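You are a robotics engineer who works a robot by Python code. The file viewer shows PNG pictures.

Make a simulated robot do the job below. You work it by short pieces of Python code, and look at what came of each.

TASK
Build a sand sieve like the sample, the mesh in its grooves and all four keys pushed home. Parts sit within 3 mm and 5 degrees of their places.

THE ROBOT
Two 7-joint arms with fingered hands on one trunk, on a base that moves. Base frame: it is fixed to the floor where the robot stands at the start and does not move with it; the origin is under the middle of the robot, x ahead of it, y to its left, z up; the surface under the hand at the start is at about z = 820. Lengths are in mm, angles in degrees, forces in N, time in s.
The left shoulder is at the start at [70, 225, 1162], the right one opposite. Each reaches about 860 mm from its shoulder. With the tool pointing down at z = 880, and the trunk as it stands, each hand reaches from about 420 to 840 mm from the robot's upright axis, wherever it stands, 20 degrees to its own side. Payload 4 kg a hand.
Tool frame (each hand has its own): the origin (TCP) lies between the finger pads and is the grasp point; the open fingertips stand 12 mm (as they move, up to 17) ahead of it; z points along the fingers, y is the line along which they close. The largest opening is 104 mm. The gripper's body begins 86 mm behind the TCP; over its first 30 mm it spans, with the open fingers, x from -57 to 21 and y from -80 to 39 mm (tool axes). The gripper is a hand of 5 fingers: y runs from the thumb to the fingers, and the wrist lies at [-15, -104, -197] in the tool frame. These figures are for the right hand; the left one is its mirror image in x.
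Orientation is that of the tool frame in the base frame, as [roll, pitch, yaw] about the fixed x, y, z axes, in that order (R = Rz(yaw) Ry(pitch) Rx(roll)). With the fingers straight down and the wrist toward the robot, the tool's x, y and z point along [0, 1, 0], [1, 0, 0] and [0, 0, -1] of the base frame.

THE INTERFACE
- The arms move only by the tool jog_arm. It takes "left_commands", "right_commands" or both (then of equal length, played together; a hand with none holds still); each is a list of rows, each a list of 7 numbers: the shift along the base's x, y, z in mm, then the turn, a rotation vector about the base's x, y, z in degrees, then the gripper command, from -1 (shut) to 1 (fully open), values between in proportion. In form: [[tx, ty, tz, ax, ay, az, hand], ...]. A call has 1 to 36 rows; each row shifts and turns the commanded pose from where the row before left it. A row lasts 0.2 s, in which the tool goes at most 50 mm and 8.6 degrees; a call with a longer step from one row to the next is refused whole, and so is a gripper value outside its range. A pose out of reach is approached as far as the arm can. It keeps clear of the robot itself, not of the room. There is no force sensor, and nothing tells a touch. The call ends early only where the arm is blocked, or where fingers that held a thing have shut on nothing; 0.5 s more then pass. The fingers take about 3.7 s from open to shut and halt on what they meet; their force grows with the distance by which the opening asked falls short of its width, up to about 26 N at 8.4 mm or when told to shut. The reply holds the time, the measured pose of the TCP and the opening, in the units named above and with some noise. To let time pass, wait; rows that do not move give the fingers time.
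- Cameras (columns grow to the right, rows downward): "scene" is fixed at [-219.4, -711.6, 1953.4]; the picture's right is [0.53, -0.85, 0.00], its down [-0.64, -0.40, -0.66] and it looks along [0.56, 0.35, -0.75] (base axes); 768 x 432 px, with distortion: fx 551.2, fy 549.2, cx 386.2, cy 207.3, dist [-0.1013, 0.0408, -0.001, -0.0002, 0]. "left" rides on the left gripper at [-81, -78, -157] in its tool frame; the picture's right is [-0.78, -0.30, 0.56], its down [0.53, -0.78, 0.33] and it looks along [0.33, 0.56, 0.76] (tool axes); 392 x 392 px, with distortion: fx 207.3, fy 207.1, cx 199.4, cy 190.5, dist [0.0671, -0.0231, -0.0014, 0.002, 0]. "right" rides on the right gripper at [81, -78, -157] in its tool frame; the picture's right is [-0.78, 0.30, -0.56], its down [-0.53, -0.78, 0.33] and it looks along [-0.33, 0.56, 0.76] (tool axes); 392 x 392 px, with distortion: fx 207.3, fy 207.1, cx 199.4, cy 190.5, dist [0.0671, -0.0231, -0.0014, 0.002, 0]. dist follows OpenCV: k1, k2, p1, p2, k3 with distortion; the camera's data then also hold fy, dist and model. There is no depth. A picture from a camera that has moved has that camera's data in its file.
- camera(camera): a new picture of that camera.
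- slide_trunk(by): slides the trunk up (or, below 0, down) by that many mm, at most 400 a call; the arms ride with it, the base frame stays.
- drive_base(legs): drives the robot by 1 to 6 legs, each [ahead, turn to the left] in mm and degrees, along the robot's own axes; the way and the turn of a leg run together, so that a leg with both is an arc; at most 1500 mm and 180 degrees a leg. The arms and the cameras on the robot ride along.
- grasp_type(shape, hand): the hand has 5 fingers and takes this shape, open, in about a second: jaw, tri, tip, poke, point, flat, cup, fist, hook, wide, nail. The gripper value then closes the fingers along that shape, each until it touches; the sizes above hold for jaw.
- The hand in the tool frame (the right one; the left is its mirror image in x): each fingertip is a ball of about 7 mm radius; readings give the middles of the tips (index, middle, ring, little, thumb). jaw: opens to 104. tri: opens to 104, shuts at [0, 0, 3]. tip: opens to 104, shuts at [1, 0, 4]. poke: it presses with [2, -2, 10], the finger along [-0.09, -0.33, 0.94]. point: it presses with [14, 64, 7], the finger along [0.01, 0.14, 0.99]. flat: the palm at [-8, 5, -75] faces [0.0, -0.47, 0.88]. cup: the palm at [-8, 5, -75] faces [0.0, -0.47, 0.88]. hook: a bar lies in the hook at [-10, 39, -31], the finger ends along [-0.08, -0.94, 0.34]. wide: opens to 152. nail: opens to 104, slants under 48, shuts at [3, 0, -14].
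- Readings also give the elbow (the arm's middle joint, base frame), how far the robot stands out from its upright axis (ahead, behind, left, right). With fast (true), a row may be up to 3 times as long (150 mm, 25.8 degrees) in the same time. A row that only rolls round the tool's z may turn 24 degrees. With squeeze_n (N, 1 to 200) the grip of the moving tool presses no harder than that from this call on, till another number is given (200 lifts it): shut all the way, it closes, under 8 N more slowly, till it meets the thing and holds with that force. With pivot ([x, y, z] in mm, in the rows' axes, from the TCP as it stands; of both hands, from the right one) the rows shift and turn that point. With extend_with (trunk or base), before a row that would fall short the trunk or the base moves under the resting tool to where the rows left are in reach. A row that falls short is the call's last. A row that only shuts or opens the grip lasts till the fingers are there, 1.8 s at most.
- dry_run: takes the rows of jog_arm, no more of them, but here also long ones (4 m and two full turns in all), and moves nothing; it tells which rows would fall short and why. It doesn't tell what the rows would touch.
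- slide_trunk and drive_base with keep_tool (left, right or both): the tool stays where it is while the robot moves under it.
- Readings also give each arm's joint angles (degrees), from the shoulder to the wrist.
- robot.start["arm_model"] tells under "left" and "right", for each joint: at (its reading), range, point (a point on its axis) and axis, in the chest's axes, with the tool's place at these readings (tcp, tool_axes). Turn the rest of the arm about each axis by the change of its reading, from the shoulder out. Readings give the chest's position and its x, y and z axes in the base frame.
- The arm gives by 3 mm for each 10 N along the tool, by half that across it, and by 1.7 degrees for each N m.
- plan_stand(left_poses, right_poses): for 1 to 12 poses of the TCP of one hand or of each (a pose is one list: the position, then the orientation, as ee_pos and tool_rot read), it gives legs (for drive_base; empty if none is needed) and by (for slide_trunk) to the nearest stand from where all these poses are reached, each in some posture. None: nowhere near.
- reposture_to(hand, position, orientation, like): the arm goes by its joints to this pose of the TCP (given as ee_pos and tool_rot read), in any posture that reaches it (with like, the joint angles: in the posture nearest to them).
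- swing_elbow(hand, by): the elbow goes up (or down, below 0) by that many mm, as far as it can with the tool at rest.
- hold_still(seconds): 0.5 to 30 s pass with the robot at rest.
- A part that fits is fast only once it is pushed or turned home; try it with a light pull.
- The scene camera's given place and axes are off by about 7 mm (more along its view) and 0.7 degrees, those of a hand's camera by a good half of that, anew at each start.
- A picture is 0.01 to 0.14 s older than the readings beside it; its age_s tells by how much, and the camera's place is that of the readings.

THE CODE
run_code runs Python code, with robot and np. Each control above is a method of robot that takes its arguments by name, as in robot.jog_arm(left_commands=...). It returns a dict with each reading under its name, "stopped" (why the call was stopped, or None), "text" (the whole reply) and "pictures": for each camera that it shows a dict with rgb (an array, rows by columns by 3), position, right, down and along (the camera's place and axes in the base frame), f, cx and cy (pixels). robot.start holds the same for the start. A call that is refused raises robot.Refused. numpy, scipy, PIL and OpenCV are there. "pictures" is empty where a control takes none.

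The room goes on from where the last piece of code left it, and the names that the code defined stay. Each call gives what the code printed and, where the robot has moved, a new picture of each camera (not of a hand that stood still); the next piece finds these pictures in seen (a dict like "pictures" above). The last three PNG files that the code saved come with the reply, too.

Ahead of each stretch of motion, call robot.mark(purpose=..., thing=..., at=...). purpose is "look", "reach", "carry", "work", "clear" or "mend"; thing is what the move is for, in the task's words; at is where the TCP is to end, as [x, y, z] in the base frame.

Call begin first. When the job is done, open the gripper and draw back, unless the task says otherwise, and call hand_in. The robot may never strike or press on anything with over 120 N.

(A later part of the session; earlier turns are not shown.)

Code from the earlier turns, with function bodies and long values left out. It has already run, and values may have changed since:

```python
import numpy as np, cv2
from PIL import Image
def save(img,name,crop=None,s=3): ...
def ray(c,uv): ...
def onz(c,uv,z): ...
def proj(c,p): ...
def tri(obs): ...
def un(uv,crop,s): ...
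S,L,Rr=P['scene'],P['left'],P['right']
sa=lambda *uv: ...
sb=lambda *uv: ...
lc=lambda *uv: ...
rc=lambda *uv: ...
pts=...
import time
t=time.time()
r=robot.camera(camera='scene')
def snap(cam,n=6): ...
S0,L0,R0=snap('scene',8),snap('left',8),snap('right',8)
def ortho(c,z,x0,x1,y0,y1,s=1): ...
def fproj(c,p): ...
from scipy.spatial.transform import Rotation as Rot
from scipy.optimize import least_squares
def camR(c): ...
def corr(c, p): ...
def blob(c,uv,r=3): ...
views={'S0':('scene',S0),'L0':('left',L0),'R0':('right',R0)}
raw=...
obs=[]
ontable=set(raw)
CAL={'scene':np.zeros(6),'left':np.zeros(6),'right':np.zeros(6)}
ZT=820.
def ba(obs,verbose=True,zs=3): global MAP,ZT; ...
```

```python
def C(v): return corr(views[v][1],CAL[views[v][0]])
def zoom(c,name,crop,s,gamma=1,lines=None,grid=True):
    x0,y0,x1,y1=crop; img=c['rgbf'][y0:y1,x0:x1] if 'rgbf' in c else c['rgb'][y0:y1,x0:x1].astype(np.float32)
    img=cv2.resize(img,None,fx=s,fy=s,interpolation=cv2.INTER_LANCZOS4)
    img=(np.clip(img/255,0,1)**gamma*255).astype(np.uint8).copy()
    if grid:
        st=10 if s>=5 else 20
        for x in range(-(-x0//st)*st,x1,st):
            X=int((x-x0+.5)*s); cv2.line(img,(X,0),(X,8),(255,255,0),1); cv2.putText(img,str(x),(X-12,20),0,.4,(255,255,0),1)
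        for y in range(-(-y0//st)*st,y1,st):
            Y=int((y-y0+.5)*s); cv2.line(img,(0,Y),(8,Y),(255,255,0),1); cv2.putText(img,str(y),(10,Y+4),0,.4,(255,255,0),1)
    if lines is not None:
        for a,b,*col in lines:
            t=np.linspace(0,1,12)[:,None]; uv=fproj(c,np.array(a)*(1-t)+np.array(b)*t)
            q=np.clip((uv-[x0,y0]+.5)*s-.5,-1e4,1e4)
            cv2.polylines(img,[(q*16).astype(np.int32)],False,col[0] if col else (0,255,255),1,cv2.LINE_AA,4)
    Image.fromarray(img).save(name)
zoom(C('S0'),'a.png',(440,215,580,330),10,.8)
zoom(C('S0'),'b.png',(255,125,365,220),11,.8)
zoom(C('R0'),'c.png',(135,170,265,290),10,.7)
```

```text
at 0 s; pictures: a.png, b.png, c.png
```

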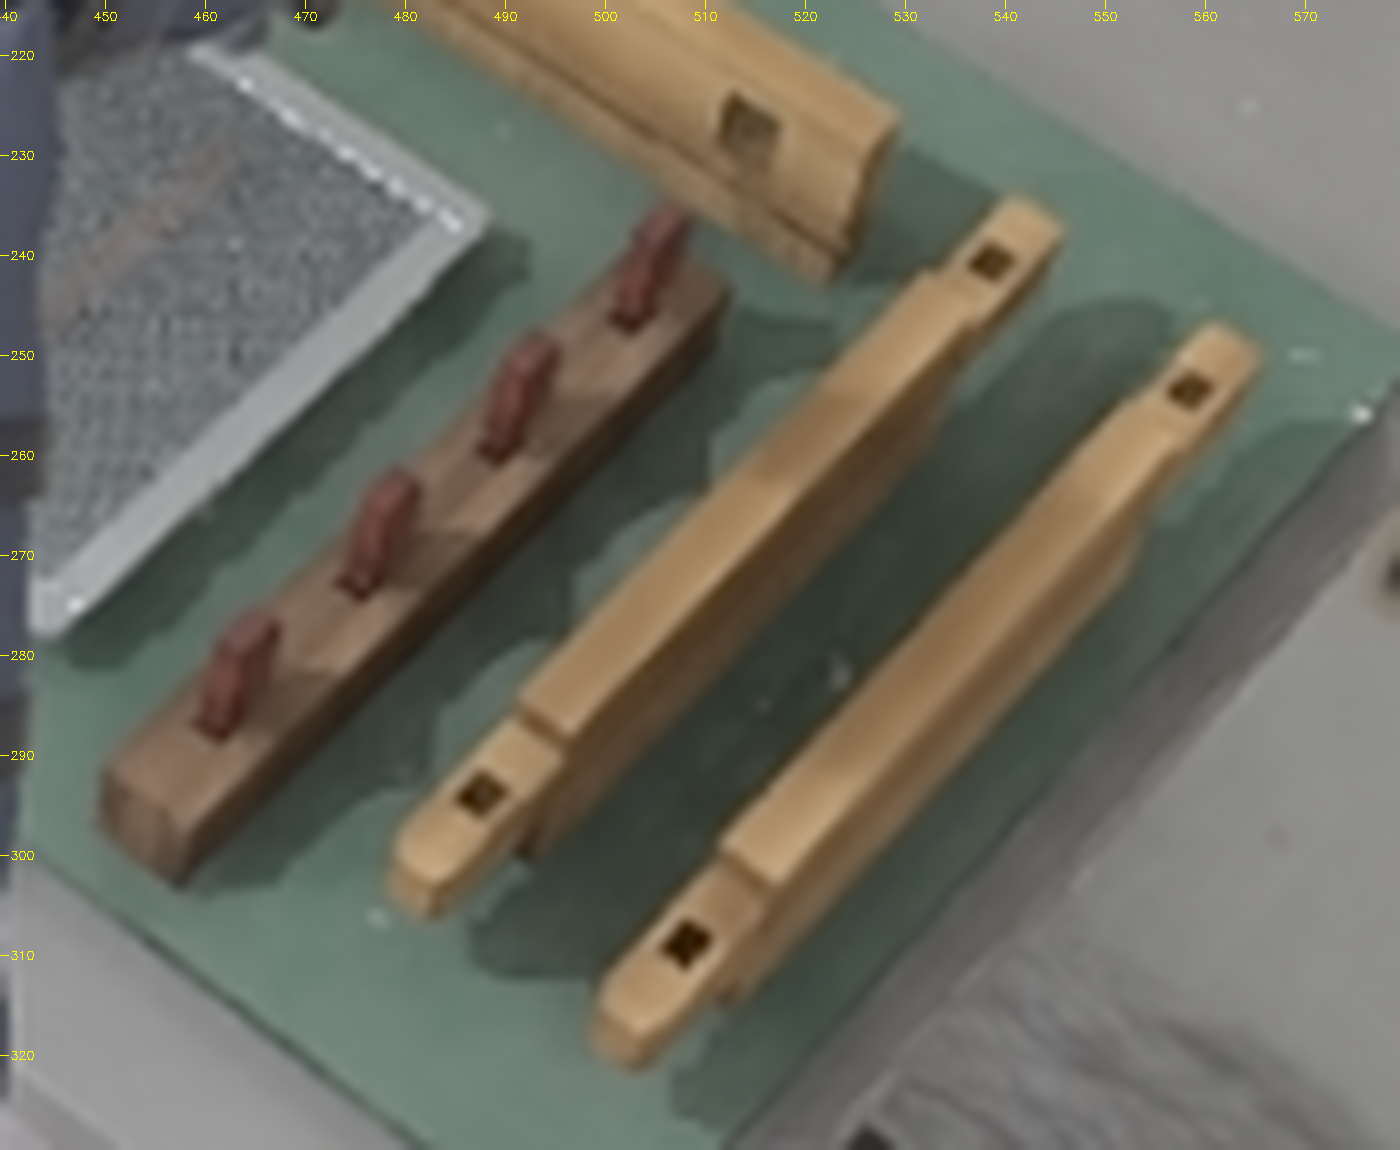

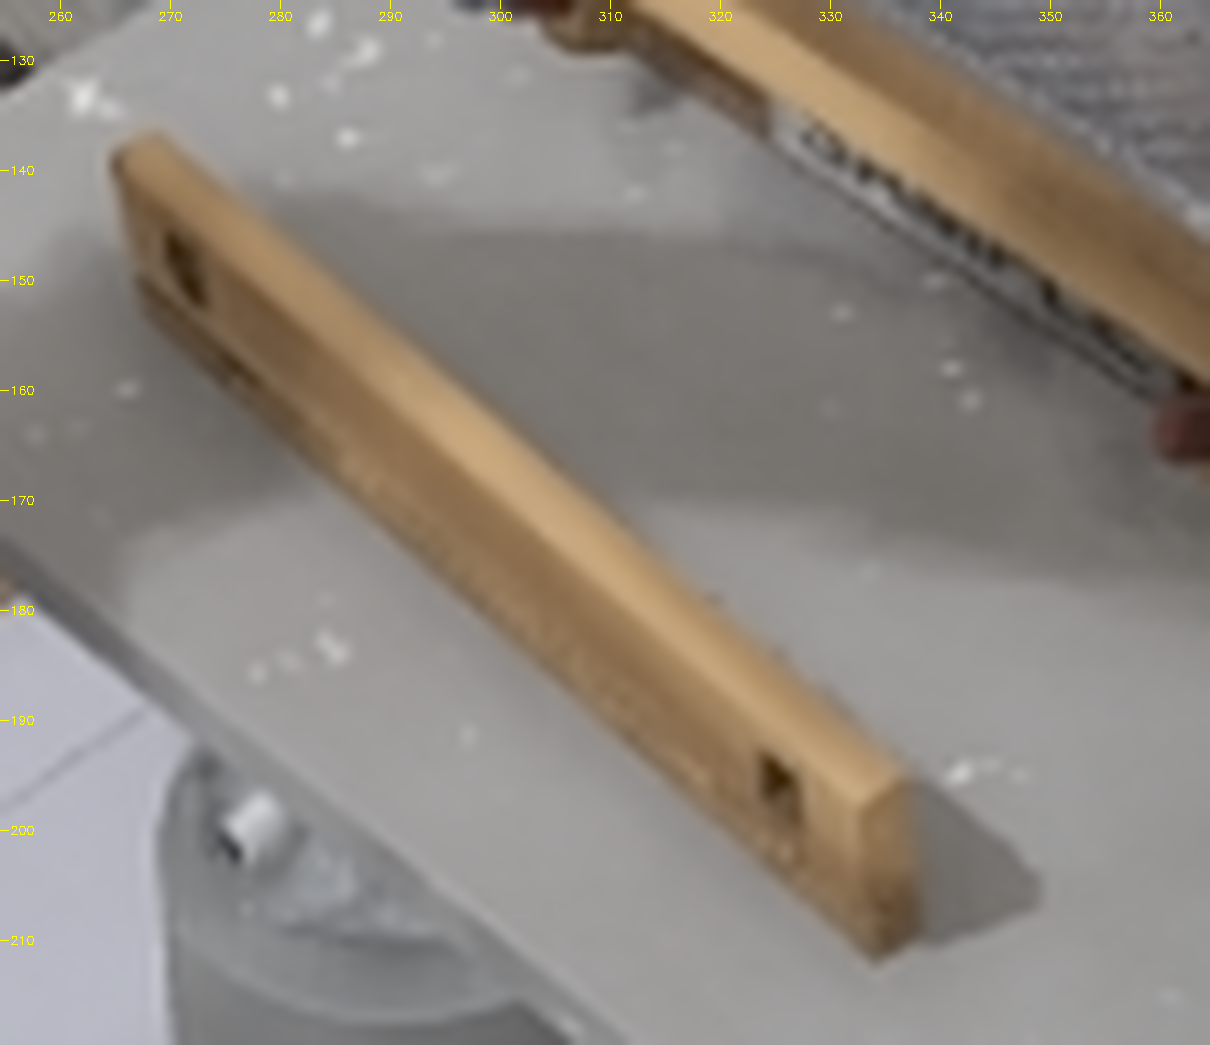

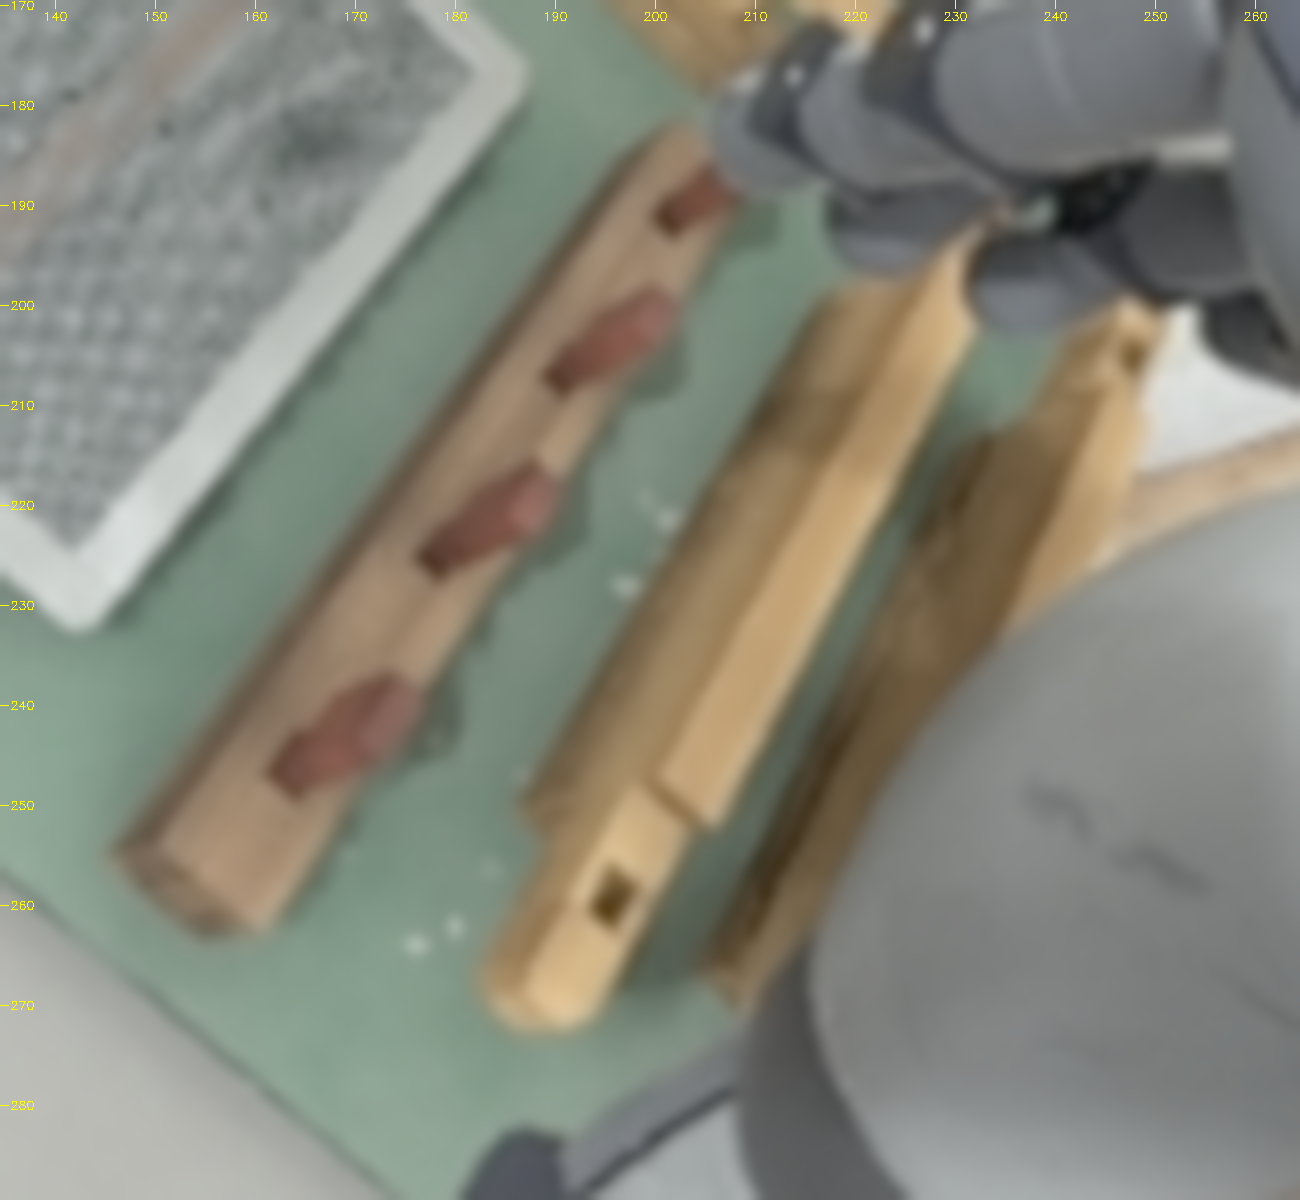

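```python
Sc,Lc,Rc=C('S0'),C('L0'),C('R0')
a=onz(Sc,sa(37,605),ZT); b=onz(Sc,sb(712,1060),ZT); d=a-b; TH=np.degrees(np.arctan2(d[1],d[0]))-90; print('table yaw',TH,a,b)
def Rz(a): return Rot.from_euler('z',a,degrees=True).as_matrix()
TH=-11.4
RT=Rz(TH)
def T(p): return np.array(p)@RT      # base -> table axes
def B(p): return np.array(p)@RT.T    # table -> base
za=lambda *uv:un(uv,(440,215),10); zb=lambda *uv:un(uv,(255,125),11); zc=lambda *uv:un(uv,(135,170),10)
for n,(uv,z) in dict(tabNL=(sa(37,605),0),tabNR=(sb(712,1060),0),tabFR=(sb(1310,370),0),matNL=(sb(42,425),2),matNR=(sb(752,965),2),matFR=(sb(1160,503),2),matFL=(sb(474,70),2),
  A_r_bot=(zb(878,963),0),A_r_botback=(zb(920,937),0),A_l_bot=(zb(140,312),0),B_r_bot=(za(828,285),2),stand_NR=(sa(799,720),0),stand_FR=(sa(988,577),0),
  blockNR=(za(180,888),2),blockNL=(za(98,822),2),c1NRbot=(za(530,866),2),c2NRbot=(za(733,1008),2)).items():
    print(n,T(onz(Sc,uv,ZT+z)))
for n,o in dict(meshFL=[(Lc,lc(868,347)),(Rc,rc(480,236))],meshNL=[(Sc,sb(108,371)),(Lc,lc(1068,682)),(Rc,rc(91,432))],meshFR=[(Sc,za(492,213)),(Rc,zc(532,72))],meshNR=[(Sc,za(42,638)),(Rc,zc(82,637))],
 c1topNR=[(Sc,za(566,732)),(Rc,zc(718,823))],c1topNL=[(Sc,za(519,700)),(Rc,zc(657,775))],key1top=[(Sc,za(256,628)),(Rc,zc(395,712))],key2top=[(Sc,za(397,488)),(Rc,zc(534,497))],key3top=[(Sc,za(536,350)),(Rc,zc(655,318))],
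 key1base=[(Sc,za(219,742)),(Rc,zc(295,802))],blockTopNL=[(Sc,za(102,770)),(Rc,zc(155,855))],
 AtopR=[(Sc,zb(861,800)),(Lc,lc(755,797))],BtopL=[(Sc,sb(400,95)),(Lc,lc(815,225)),(Rc,rc(588,130))],
 ).items():
    p,e=tri(o); print(n,T(p),e)
print('mortB',T(MAP['mortBl']),T(onz(Sc,za(750,130),870)),'mortA',T(onz(Sc,zb(186,268),868)),T(onz(Sc,zb(780,793),868)))
for uv in [(482,795),(991,262),(686,944),(1190,390),(415,880),(1042,208),(622,1030),(1240,335)]: print(T(onz(Sc,za(*uv),881)))
zoom(Sc,'a.png',(295,40,425,180),8,.8)
zoom(Lc,'b.png',(130,70,290,240),7,.8)
zoom(Rc,'c.png',(100,60,230,190),9,.8)
```

```text
table yaw -12.343054452201855 [563.5 336.1 822.2] [ 350.4 -637.9  822.2]
tabNL [486.  440.8 822.2]
tabNR [ 469.6 -556.1  822.2]
tabFR [1016.7 -562.9  822.2]
matNL [524.3 -84.  824.2]
matNR [ 518.9 -542.3  824.2]
matFR [ 878.8 -547.3  824.2]
matFL [886.6 -83.5 824.2]
A_r_bot [537.3  19.7 822.2]
A_r_botback [550.3  18.2 822.2]
A_l_bot [563.  340.7 822.2]
B_r_bot [ 793.7 -419.1  824.2]
stand_NR [728.   30.4 822.2]
stand_FR [895.5  29.7 822.2]
blockNR [ 535.7 -406.2  824.2]
blockNL [ 537.  -380.2  824.2]
c1NRbot [ 597.2 -464.7  824.2]
c2NRbot [ 597.7 -523.4  824.2]
meshFL [ 734.5 -101.2  852.1] [0.5, 0.5]
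meshNL [ 558.7 -100.3  852.4] [0.5, 0.2, 0.7]
meshFR [ 732.8 -350.2  852.9] [0.1, 0.1]
meshNR [ 552.4 -348.   855.2] [0.7, 0.7]
c1topNR [ 591.8 -467.   892.9] [0.6, 0.6]
c1topNL [ 593.8 -452.5  888.3] [0.0, 0.0]
key1top [ 565.3 -396.9  893.8] [0.0, 0.0]
key2top [ 619.7 -397.2  893.4] [0.1, 0.1]
key3top [ 674.  -398.1  894.3] [0.9, 0.9]
key1base [ 552.4 -399.8  862.5] [0.3, 0.3]
blockTopNL [ 529.  -383.5  860.2] [0.3, 0.3]
AtopR [536.6  19.3 883.5] [0.7, 0.7]
BtopL [ 790.6 -101.7  887.8] [1.3, 0.1, 1.2]
mortB [ 790.3 -133.3  870.1] [ 787.1 -389.5  870. ] mortA [556.3 301.2 868. ] [534.2  46.2 868. ]
[ 571.4 -459.5  881. ]
[ 783.8 -461.9  881. ]
[ 570.4 -517.3  881. ]
[ 783.1 -520.   881. ]
[ 542.7 -461.7  881. ]
[ 807.2 -462.1  881. ]
[ 542.4 -519.4  881. ]
[ 806.3 -520.4  881. ]
at 0 s; pictures: a.png, b.png, c.png
```

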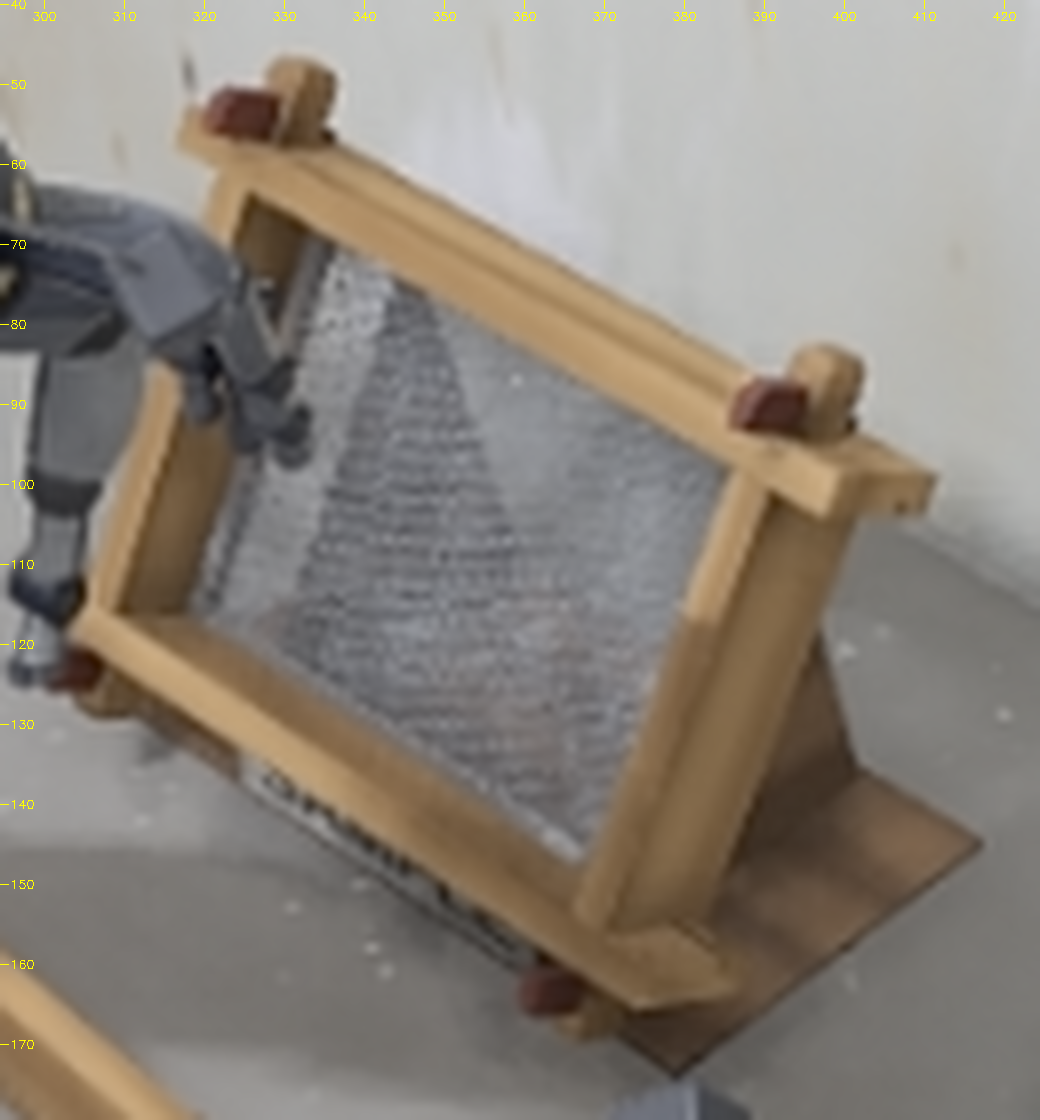

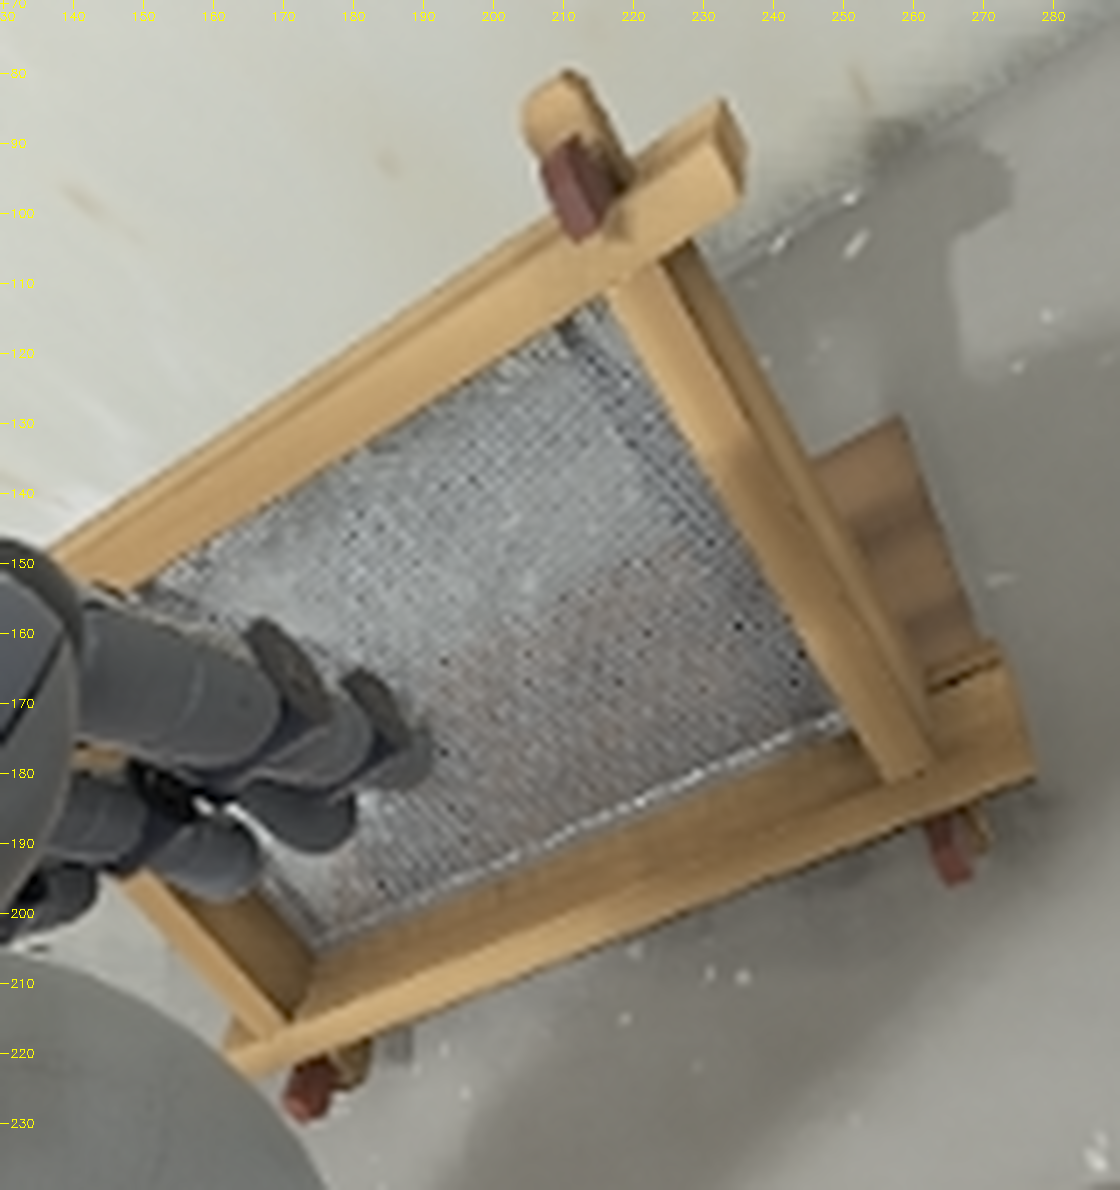

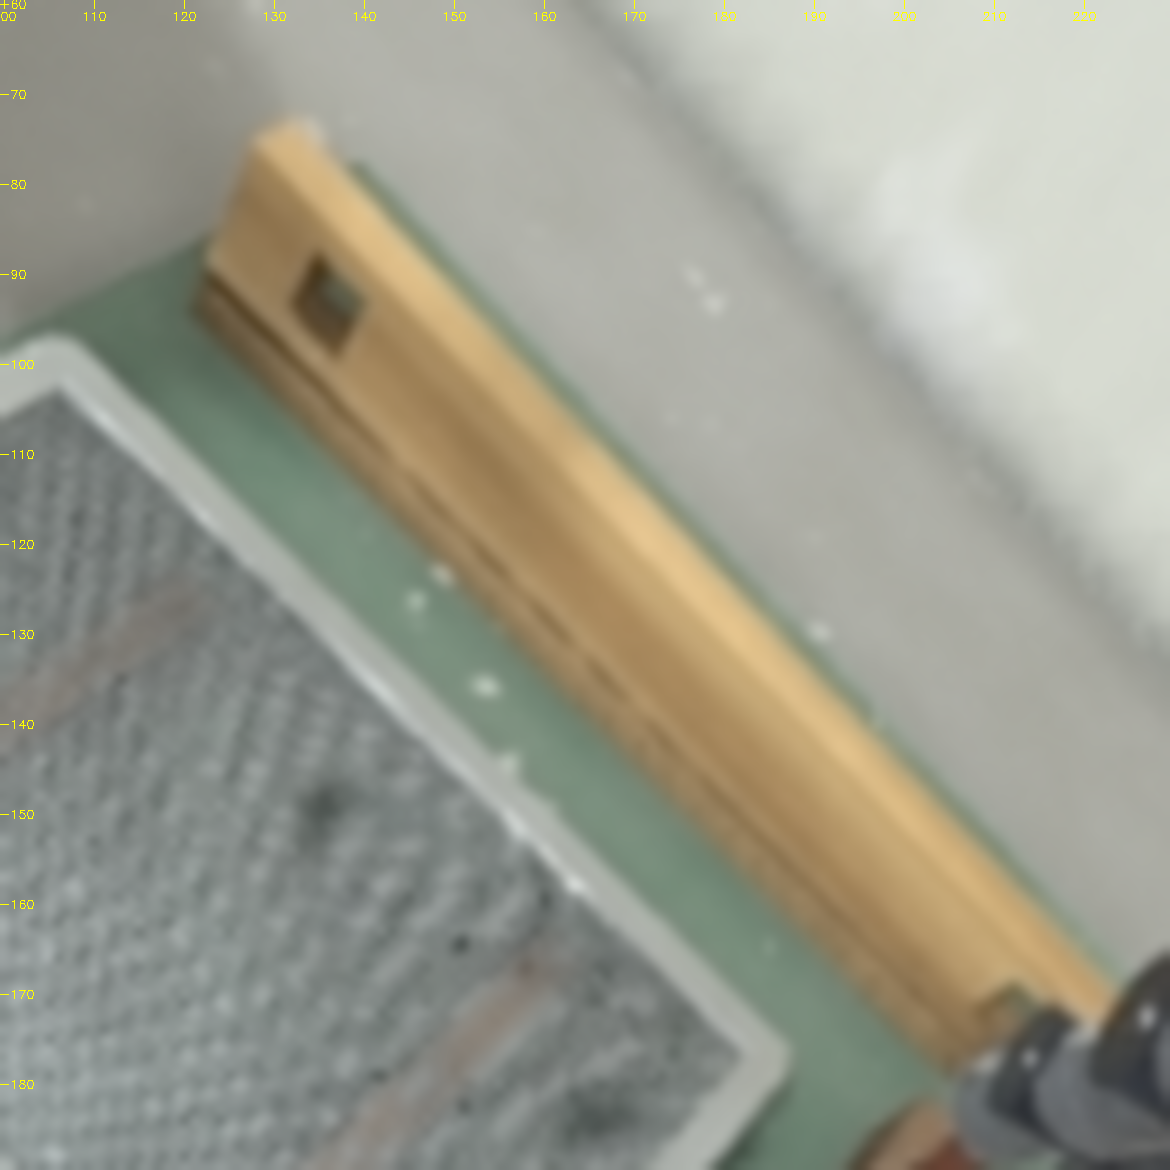

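```python
TH=-12.1; RT=Rz(TH)
ya=lambda *uv:un(uv,(295,40),8); yb=lambda *uv:un(uv,(130,70),7)
for n,o in dict(keyBR=[(Sc,ya(540,993)),(Lc,yb(955,872))],keyBL=[(Sc,ya(62,672)),(Lc,yb(306,1106))],lowR_out=[(Sc,ya(640,1008)),(Lc,yb(1037,778))],lowL_out=[(Sc,ya(70,632)),(Lc,yb(228,1085))],
  inner=[(Sc,ya(577,915)),(Lc,yb(890,785))],topR=[(Sc,ya(828,518)),(Lc,yb(742,198))],keyTR=[(Sc,ya(750,410)),(Lc,yb(577,205))]).items():
    p,e=tri(o); print(n,T(p),e)
for n,(c,uv,z) in dict(tabNL=(Sc,sa(37,605),0),tabNR=(Sc,sb(712,1060),0),e1=(Lc,lc(143,1023),0),e2=(Lc,lc(650,960),0),e3=(Lc,lc(1010,921),0),matNL=(Sc,sb(42,425),2),matFL=(Lc,lc(738,190),2),stand=(Sc,sa(799,720),0),
   A_r_bot=(Sc,zb(878,963),0),A_l_bot=(Sc,zb(140,312),0)).items(): print(n,T(onz(c,uv,ZT+z)))
AM=robot.start['arm_model']
def fk(h,q,full=False):
    m=AM[h]; R=np.eye(3); t=np.zeros(3); ps=[]
    for i in range(7):
        a=np.array(m['axis'][i]); a=a/np.linalg.norm(a); p=np.array(m['point'][i])
        ps.append(R@p+t)
        Ri=Rot.from_rotvec(a*np.radians(q[i]-m['at'][i])).as_matrix()
        t=t+R@(p-Ri@p); R=R@Ri
    out=(R@np.array(m['tcp'])+t, R@np.array(m['tool_axes']).T)
    return out+(np.array(ps),) if full else out
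def ik(h,p,R,q0,chest=(0,0,1162.8),w=.02):
    rg=np.array(AM[h]['range']); q0=np.clip(q0,rg[:,0]+1.1,rg[:,1]-1.1); p=np.array(p)-chest
    def f(q):
        pp,RR=fk(h,q); return np.r_[pp-p,3*np.degrees(Rot.from_matrix(RR@R.T).as_rotvec()),w*(q-q0)]
    s=least_squares(f,q0,bounds=(rg[:,0]+1,rg[:,1]-1),max_nfev=60); return s.x,np.linalg.norm(s.fun[:6])
def axes(y,z):  # tool y,z in table axes -> R in base
    y=np.array(y,float);z=np.array(z,float);z/=np.linalg.norm(z);y-=z*(y@z);y/=np.linalg.norm(y)
    return RT@np.stack([np.cross(y,z),y,z],1)
def rpy(R): return Rot.from_matrix(R).as_euler('xyz',degrees=True)
def Rof(e): return Rot.from_euler('xyz',e,degrees=True).as_matrix()
for uv,z in [((28,213),1230),((125,287),1230),((195,238),1230),((170,352),950),((170,352),1000),((170,352),900)]: print(uv,onz(Sc,uv,z))
sn=lambda a:np.sin(np.radians(a)); cs=lambda a:np.cos(np.radians(a))
def pose(p,R): return list(map(float,np.r_[B(p),rpy(R)]))
LA=pose([670,90,872],axes([1,0,0],[0,0,-1]))
for n,ps in dict(cb=[pose([630,-510,874],axes([0,1,0],[sn(35),0,-cs(35)])),pose([475,218,874],axes([0,1,0],[sn(35),0,-cs(35)]))],
   meshpick=[pose([572,-218,851],axes([0,0,-1],[cs(20),0,-sn(20)]))],meshin=[pose([320,90,838],axes([0,0,-1],[1,0,0])),pose([470,90,838],axes([0,0,-1],[1,0,0]))],
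   Bpick=[pose([800,-252,874],axes([1,0,0],[0,0,-1]))],Bput=[pose([430,90,872],axes([-1,0,0],[0,0,-1])),pose([486,90,872],axes([-1,0,0],[0,0,-1]))]).items():
    print(n,robot.plan_stand(left_poses=[LA],right_poses=ps)['text'])
```

```text
keyBR [676.7  58.7 884.5] [1.9, 1.9]
keyBL [674.7 311.3 888. ] [2.2, 2.2]
lowR_out [696.3  28.4 883.8] [1.4, 1.4]
lowL_out [698.3 345.6 880.8] [10.6, 10.6]
inner [705.1  67.1 897.3] [1.1, 1.1]
topR [ 791.3   28.1 1045.9] [0.6, 0.6]
keyTR [ 786.5   59.3 1075.7] [0.2, 0.2]
tabNL [480.6 446.7 822.2]
tabNR [ 476.3 -550.3  822.2]
e1 [480.2 449.2 822.2]
e2 [479.  105.6 822.2]
e3 [478.9 -40.3 822.2]
matNL [525.2 -77.6 824.2]
matFL [887.4 -77.5 824.2]
stand [727.6  39.3 822.2]
A_r_bot [537.1  26.3 822.2]
A_l_bot [558.8 347.6 822.2]
(28, 213) [ -34.   164.7 1230. ]
(125, 287) [ -46.1 -115.7 1230. ]
(195, 238) [  87.6 -142.6 1230. ]
(170, 352) [-35.  -86.3 950. ]
(170, 352) [ -44.5 -117.5 1000. ]
(170, 352) [-25.4 -55.1 900. ]
cb legs: [[0.0, -45.0], [106.1, 0.0], [0.0, 45.0]]
by: 0.0
meshpick legs: [[75.0, 0.0]]
by: 0.0
meshin legs: [[150.0, 0.0]]
by: 100.0
Bpick legs: [[0.0, -45.0], [106.1, 0.0], [0.0, 45.0]]
by: 0.0
Bput legs: [[75.0, 0.0]]
by: 0.0
at 0 s; pictures: scene
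```

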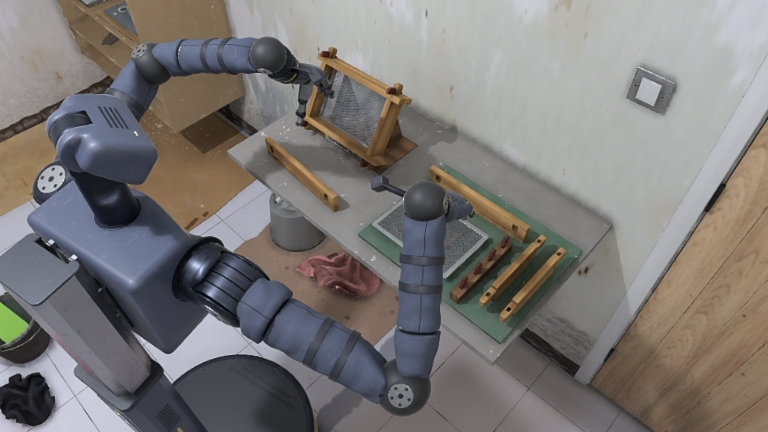

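```python
from scipy.spatial.transform import Slerp
ST=robot.start
CMD={h:[np.array(ST[h+'_ee_pos'],float),Rof(ST[h+'_tool_rot']),104.] for h in('left','right')}
def gv(w): return float(np.clip(w/52-1,-1,1))
def sample(h,wps,n=None,v=40,wv=7.5,smooth=True):
    # wps: list of (p in table axes|None, R|None, opening|None)
    p,R,g=CMD[h]; Ps=[p];Rs=[R];Gs=[g]
    for a,b,c in wps:
        Ps.append(Ps[-1] if a is None else B(a)); Rs.append(Rs[-1] if b is None else b); Gs.append(Gs[-1] if c is None else c)
    d=[max(np.linalg.norm(Ps[i+1]-Ps[i])/v,np.degrees(Rot.from_matrix(Rs[i+1]@Rs[i].T).magnitude())/wv,1e-3) for i in range(len(wps))]
    s=np.r_[0,np.cumsum(d)]
    if n is None: return max(1,int(np.ceil(s[-1]-1e-6)))
    t=np.linspace(0,s[-1],n+1)
    PP=np.stack([np.interp(t,s,np.array(Ps)[:,k]) for k in range(3)],1); RR=Slerp(s,Rot.from_matrix(Rs))(np.clip(t,0,s[-1])); GG=np.interp(t,s,Gs)
    rows=[[*map(float,PP[i+1]-PP[i]),*map(float,np.degrees((RR[i+1]*RR[i].inv()).as_rotvec())),gv(GG[i+1])] for i in range(n)]
    return rows,[Ps[-1],Rs[-1],Gs[-1]]
def show(r,hs=('left','right')):
    for h in hs:
        p=np.array(r[h+'_ee_pos']);R=Rof(r[h+'_tool_rot'])
        print(h,'T',T(p),'err',T(p-CMD[h][0]),'rot',T(np.degrees(Rot.from_matrix(R@CMD[h][1].T).as_rotvec())),'w',r[h+'_width'],'q',np.round(r[h+'_joint angles']).astype(int).tolist())
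    print('t',r['time_s'],'chest',r['chest position'],'stopped',r['stopped'])
def go(left=None,right=None,v=40,wv=7.5,dry=False,n=None,quiet=False,**kw):
    global ST
    W={h:w for h,w in(('left',left),('right',right)) if w}
    if n is None: n=max(sample(h,w,None,v,wv) for h,w in W.items())
    out={h:sample(h,w,n,v,wv) for h,w in W.items()}
    args={h+'_commands':o[0] for h,o in out.items()}
    if dry:
        r=robot.dry_run(**args); print(n,r['text']); return r
    r=robot.jog_arm(**args,**kw); ST=r
    for h,o in out.items(): CMD[h]=o[1]
    if not quiet or r['stopped']: show(r)
    if r['stopped'] or 'short' in r['text']: print(r['text'])
    return r
def mark(purpose,thing,p): robot.mark(purpose=purpose,thing=thing,at=[float(x) for x in B(p)])
def Rcb(a,yaw=0): return Rz(yaw)@axes([0,1,0],[sn(a),0,-cs(a)])
RA=Rz(-3.9)@axes([1,0,0],[0,0,-1])
r=go(left=[([556,184,950],RA,44)],right=[([600,-510,950],Rcb(30),30)],dry=True)
r=go(left=[([556,184,950],RA,44),([556,184,866],RA,44),([642,90,866],Rz(3.9)@RA,44)],right=[([600,-510,950],Rcb(30),30),([640,-510,860],Rcb(30),30),([640,-510,960],Rcb(30),30),([450,-38,900],Rcb(30),30),([450,-38,860],Rcb(30),30)],dry=True,n=36)
print(r.keys())
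```

```text
12 every row is in reach
left fingertips at the last pose, as now bent (base frame): [[636.0, 43.0, 947.0], [642.0, 59.0, 946.0], [647.0, 75.0, 950.0], [649.0, 90.0, 969.0], [525.0, 81.0, 948.0]]
right fingertips at the last pose, as now bent (base frame): [[487.0, -566.0, 946.0], [502.0, -569.0, 954.0], [514.0, -571.0, 966.0], [517.0, -574.0, 990.0], [467.0, -682.0, 950.0]]
36 every row is in reach
left fingertips at the last pose, as now bent (base frame): [[702.0, -63.0, 863.0], [707.0, -47.0, 862.0], [712.0, -30.0, 866.0], [712.0, -15.0, 885.0], [589.0, -32.0, 864.0]]
right fingertips at the last pose, as now bent (base frame): [[440.0, -73.0, 856.0], [455.0, -75.0, 863.0], [467.0, -78.0, 875.0], [470.0, -81.0, 899.0], [420.0, -189.0, 860.0]]
dict_keys(['stopped', 'text', 'every row is in reach', 'left fingertips at the last pose, as now bent (base frame)', 'right fingertips at the last pose, as now bent (base frame)', 'pictures'])
at 0 s; pictures: scene
```

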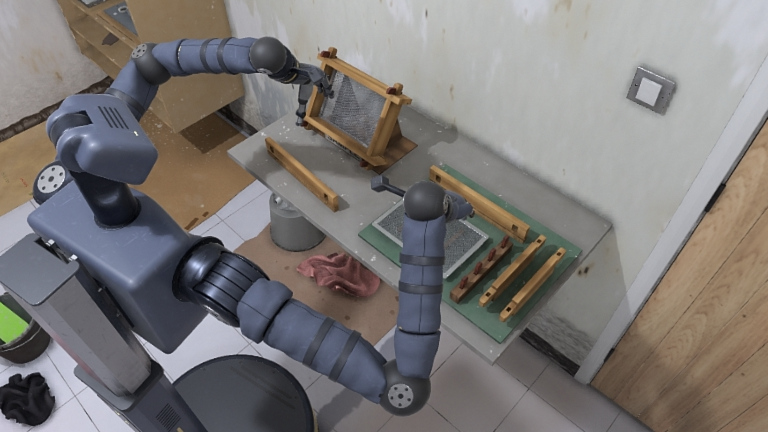

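```python
def Rm(t,yaw=0): return Rz(yaw)@axes([0,0,-1],[cs(t),0,-sn(t)])
def RB(a,yaw=0): return Rz(yaw)@axes([1,0,0],[0,-sn(a),-cs(a)])
def dr(**k):
    import io,contextlib
    with contextlib.redirect_stdout(io.StringIO()): r=go(dry=True,**k)
    print('   ',' | '.join(l for l in r['text'].split('\n') if 'fingertips' not in l))
print('left cross bar'); dr(right=[([630,-453,950],Rcb(40),30),([430,0,950],Rcb(40),30),([440,218,860],Rcb(40),30),([500,218,860],Rcb(40),30)],n=30)
for yaw in (0,25):
    print('mesh',yaw); dr(right=[([430,-100,950],Rcb(40),30),([520,-218,870],Rm(20,yaw),30),([572,-218,851],Rm(20,yaw),30),([450,-218,900],Rm(10,yaw),30),([300,90,838],Rm(0,yaw),30),([450,90,838],Rm(0,yaw),30)],n=36)
for a in (0,20,35):
    print('B',a); dr(right=[([800,-252,950],RB(a),30),([800,-252,870],RB(a),30),([750,-252,960],RB(a),30),([560,-200,960],RB(a,90),30),([400,90,900],RB(a,179),30),([400,90,868],RB(a,180),30),([458,90,868],RB(a,180),30)],n=36)
```

```text
left cross bar
    right hand would fall short: row 22, 23 (row 22: joint 4 at its end (1 is at the shoulder); short by 42.0 mm and 0.0 degrees; another posture of the arm reaches the last pose; with extend_with the robot looks for a place from which the rows are in reach)
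mesh 0
    right hand would fall short: row 6, 7, 8, 9, 10, 25, 26, 27, 28, 29, 30, 31, 32, 33 (row 6: joint 4 at its end (1 is at the shoulder); short by 9.0 mm and 2.0 degrees; another posture of the arm reaches the last pose; with extend_with the robot looks for a place from which the rows are in reach)
mesh 25
    right hand would fall short: row 6, 7, 8, 9, 10, 11, 12, 13, 26, 27, 28, 29, 30, 31, 32, 33, 34, 35, 36 (row 6: joint 4 at its end (1 is at the shoulder); short by 16.0 mm and 4.0 degrees; another posture of the arm reaches the last pose; with extend_with the robot looks for a place from which the rows are in reach)
B 0
    right hand would fall short: row 9, 31, 32, 33, 34, 35, 36 (row 9: joint 1, 2 at its end (1 is at the shoulder); short by 43.0 mm and 0.0 degrees; another posture of the arm reaches the last pose; with extend_with the robot looks for a place from which the rows are in reach)
B 20
    right hand would fall short: row 8, 9, 33, 34, 35, 36 (row 8: joint 1, 2 at its end (1 is at the shoulder); short by 20.0 mm and 1.0 degrees; another posture of the arm reaches the last pose; with extend_with the robot looks for a place from which the rows are in reach)
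B 35
    right hand would fall short: row 8, 9, 34, 35, 36 (row 8: joint 1, 2 at its end (1 is at the shoulder); short by 38.0 mm and 4.0 degrees; another posture of the arm reaches the last pose; with extend_with the robot looks for a place from which the rows are in reach)
at 0 s; pictures: scene
```

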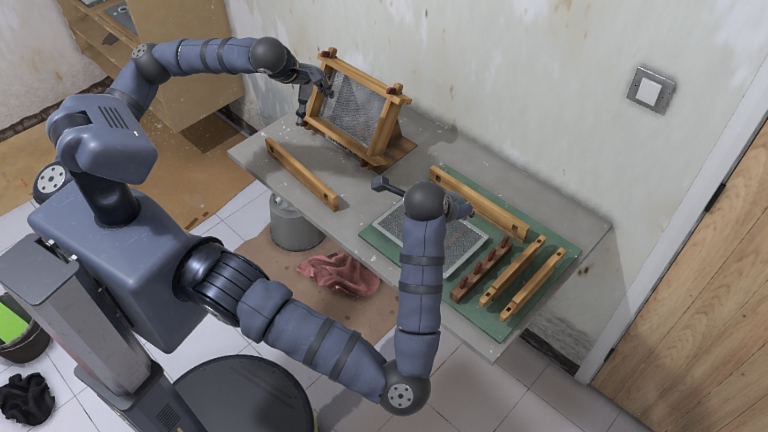

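```python
import time
def _rod(a,t):
    K=np.array([[0,-a[2],a[1]],[a[2],0,-a[0]],[-a[1],a[0],0]]); return np.eye(3)+np.sin(t)*K+(1-np.cos(t))*K@K
AMn={h:dict(a=np.array(m['axis'])/np.linalg.norm(m['axis'],axis=1)[:,None],p=np.array(m['point']),at=np.array(m['at']),rg=np.array(m['range']),tcp=np.array(m['tcp']),R=Rot.from_matrix(np.array(m['tool_axes']).T).as_matrix()) for h,m in AM.items()}
def fkj(h,q):
    m=AMn[h]; R=np.eye(3); t=np.zeros(3); ps=[];ax=[]
    for i in range(7):
        ps.append(R@m['p'][i]+t); ax.append(R@m['a'][i])
        Ri=_rod(m['a'][i],np.radians(q[i]-m['at'][i])); t=t+R@(m['p'][i]-Ri@m['p'][i]); R=R@Ri
    p=R@m['tcp']+t; ps=np.array(ps);ax=np.array(ax)
    return p,R@m['R'],np.r_[np.cross(ax,p-ps).T,200*ax.T],ps
def ik2(h,p,R,q,chest=(0,0,1162.8),it=60,null=.3):
    m=AMn[h]; p=np.array(p)-chest; q=np.array(q,float); mid=m['rg'].mean(1); hw=(m['rg'][:,1]-m['rg'][:,0])/2
    for k in range(it):
        pp,RR,J,ps=fkj(h,q); e=np.r_[p-pp,200*cv2.Rodrigues(R@RR.T)[0].ravel()]
        Ji=J.T@np.linalg.inv(J@J.T+100*np.eye(6)); x=(q-mid)/hw
        dq=Ji@e-(np.eye(7)-Ji@J)@(x**7)*(null if k<it-6 else 0)
        dq*=min(1,.4/(np.abs(dq).max()+1e-9)); q=np.clip(q+np.degrees(dq),m['rg'][:,0],m['rg'][:,1])
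    return q,np.linalg.norm(e),ps+chest
rng=np.random.default_rng(0)
def fam(h,p,R,chest=(0,0,1162.8),N=24):
    out=[];rg=AMn[h]['rg']
    for k in range(N):
        q,e,ps=ik2(h,B(p),R,rng.uniform(rg[:,0],rg[:,1])*.7,chest)
        if e<1:
            key=(q[5]>0,q[4]>0,q[6]>0,q[2]>0); mg=np.minimum(q-rg[:,0],rg[:,1]-q).min()
            out.append((key,mg,q,ps[3]))
    best={}
    for k,mg,q,el in out:
        if k not in best or mg>best[k][0]: best[k]=(mg,q,el)
    for k,(mg,q,el) in sorted(best.items()):
        if mg>2: print('    margin %3d'%mg,np.round(q).astype(int).tolist(),'elbow',np.round(el).astype(int).tolist())
t=time.time()
for n,p,R in [('cb2 pick',[640,-510,860],Rcb(30)),('cb2 put',[450,-38,860],Rcb(30)),('cb1 put',[445,218,860],Rcb(40)),('mesh pick',[572,-218,851],Rm(20)),('mesh in0',[300,90,838],Rm(0)),('mesh in1',[450,90,838],Rm(0)),('B pick',[800,-252,870],RB(20)),('B 90',[560,-200,960],RB(20,90)),('B put',[400,90,868],RB(20,180)),('B -90',[560,-200,960],RB(20,-90))]:
    print(n); fam('right',p,R)
print('A hold'); fam('left',[642,90,866],Rz(3.9)@RA)
print(time.time()-t)
```

```text
cb2 pick
    margin  31 [36, 63, -13, 41, 103, -83, -128] elbow [175, -517, 1051]
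    margin  23 [35, 55, 9, 41, 81, -92, -128] elbow [193, -498, 1024]
    margin  39 [66, 73, -82, 41, -34, 71, 43] elbow [174, -535, 1119]
    margin  18 [86, 37, 119, 41, 111, 96, 11] elbow [323, -436, 1136]
cb2 put
    margin   2 [-63, 140, 27, 134, -4, -33, 66] elbow [310, -428, 1264]
    margin   9 [61, 62, -86, 134, 35, -46, -1] elbow [223, -506, 1079]
    margin   9 [70, 62, -97, 134, 33, -43, 5] elbow [233, -505, 1101]
    margin   8 [86, 59, -115, 134, -153, 39, -164] elbow [253, -499, 1143]
    margin   9 [5, 27, -17, 134, -141, 80, 131] elbow [115, -368, 868]
cb1 put
    margin  29 [41, 7, -69, 108, 8, -73, -11] elbow [291, -246, 919]
    margin  34 [63, 11, -90, 108, 16, -68, 13] elbow [361, -268, 1012]
mesh pick
    margin   4 [12, -19, 26, 123, -13, -94, 158] elbow [156, -127, 859]
    margin  20 [66, 69, -92, 123, 35, -66, -99] elbow [194, -526, 1107]
    margin   5 [-60, 135, 18, 123, 30, -44, -60] elbow [285, -455, 1263]
    margin  18 [65, 69, -92, 123, -145, 66, 81] elbow [193, -526, 1106]
    margin   3 [-62, 131, 22, 123, -148, 47, 115] elbow [275, -469, 1250]
mesh in0
    margin  17 [-20, -6, -67, 114, -70, -87, -118] elbow [-32, -173, 853]
    margin  15 [-23, -7, -65, 114, 108, 83, 60] elbow [-48, -165, 860]
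mesh in1
    margin  22 [10, 1, -60, 109, -41, -93, -117] elbow [135, -211, 839]
    margin  10 [75, 0, -120, 109, 25, -104, -47] elbow [386, -210, 1067]
    margin  15 [83, -5, -127, 109, -147, 100, 142] elbow [393, -181, 1109]
    margin  14 [-3, -8, -49, 109, 129, 81, 52] elbow [67, -162, 838]
B pick
    margin  27 [55, 4, 17, 54, -26, -68, -11] elbow [349, -255, 988]
    margin  37 [53, 15, -4, 54, -9, -71, 0] elbow [338, -306, 988]
    margin  51 [75, 37, -79, 54, 43, -62, 33] elbow [337, -407, 1095]
    margin  33 [88, 36, -109, 54, -120, 53, -139] elbow [347, -404, 1147]
    margin   8 [84, -14, 101, 54, 91, 36, 144] elbow [393, -163, 1128]
B 90
    margin  34 [29, 61, -14, 109, 89, -77, -57] elbow [166, -512, 1031]
    margin  34 [89, 79, -91, 109, -71, 51, 119] elbow [155, -544, 1161]
    margin  30 [-35, 116, 17, 109, -40, 31, 99] elbow [172, -517, 1278]
B put
    margin  31 [68, 25, -79, 93, 111, -84, -110] elbow [357, -345, 1051]
    margin  38 [76, 25, -89, 93, -62, 77, 67] elbow [367, -349, 1088]
B -90
    margin   6 [112, 32, -129, 82, 103, -108, 134] elbow [341, -388, 1258]
    margin   6 [112, 32, -129, 82, -77, 108, -46] elbow [341, -388, 1259]
A hold
    margin  31 [78, 9, -90, 72, 48, -63, 61] elbow [392, 257, 1096]
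    margin  30 [88, 8, -105, 72, -123, 55, -113] elbow [399, 250, 1144]
3.263590097427368
at 0 s; pictures: none, as the robot has not moved
```

```python
mark('reach','long side and right cross bar',[630,-510,935])
r=go(left=[([556,184,935],RA,44)],right=[([630,-510,935],Rcb(30),32)],v=35,wv=7)
def take(tag,cams=('scene','left','right'),n=5):
    for k in cams:
        c=snap(k,n if k!='scene' else 2); c['st']={a:b for a,b in ST.items() if a!='pictures'}; c['cmd']={h:[np.array(x) for x in CMD[h]] for h in CMD}
        views[k[0].upper()+str(tag)]=(k,c)
take(1)
print(r['text'])
zoom(C('L1'),'a.png',(0,0,392,392),3,.8); zoom(C('R1'),'b.png',(0,0,392,392),3,.8); zoom(C('S1'),'c.png',(240,60,640,380),3,.8)
```

```text
left T [554.5 185.5 933.9] err [-1.5  1.5 -1.1] rot [-0. -0. -0.] w 39.2 q [87, 33, -92, 102, -125, 67, -119]
right T [ 625.8 -507.7  936.3] err [-4.2  2.3  1.3] rot [ 0.4 -0.1  0.3] w 33.8 q [33, 63, 7, 52, 91, -94, -117]
t 2.9 chest [0.6, -0.3, 1162.8] stopped None
time_s: 2.9
left_ee_pos: [581.1, 65.1, 933.9]
left_tool_rot: [180.0, 0.0, 74.0]
left_width: 39.2
left_shape: jaw
left_fingertips: [[-5.6, 24.5, 3.5], [11.7, 28.8, 4.1], [27.2, 29.5, -0.1], [42.2, 32.0, -12.0], [-1.2, -22.8, 1.5]]
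left_joint angles: [86.9, 33.4, -91.5, 102.5, -124.9, 66.7, -119.4]
left_elbow: [355.3, 391.4, 1146.6]
right_ee_pos: [505.5, -627.6, 936.3]
right_tool_rot: [179.5, 30.1, 167.9]
right_width: 33.8
right_shape: jaw
right_fingertips: [[6.7, 24.0, 3.7], [-10.7, 23.0, 4.6], [-26.9, 24.1, 0.0], [-42.1, 26.5, -12.2], [0.4, -24.9, 3.4]]
right_joint angles: [32.6, 62.7, 6.8, 52.4, 90.9, -94.5, -117.3]
right_elbow: [167.6, -517.9, 1046.9]
left joints allow a turn about the tool's z of: [30.0, -170.0]
right joints allow a turn about the tool's z of: [330.0, -70.0]
trunk travel left (down, up): [-657.0, 283.0]
robot x, y, heading: [-1.7, -1.5, -0.1]
stands out: [648.0, 270.0, 453.0, 778.0]
chest position: [0.6, -0.3, 1162.8]
chest axes: [[1.0, 0.0, -0.0003], [0.0, 1.0, 0.0001], [0.0003, -0.0001, 1.0]]
at 3 s; pictures: scene, right, left, a.png, b.png, c.png
```

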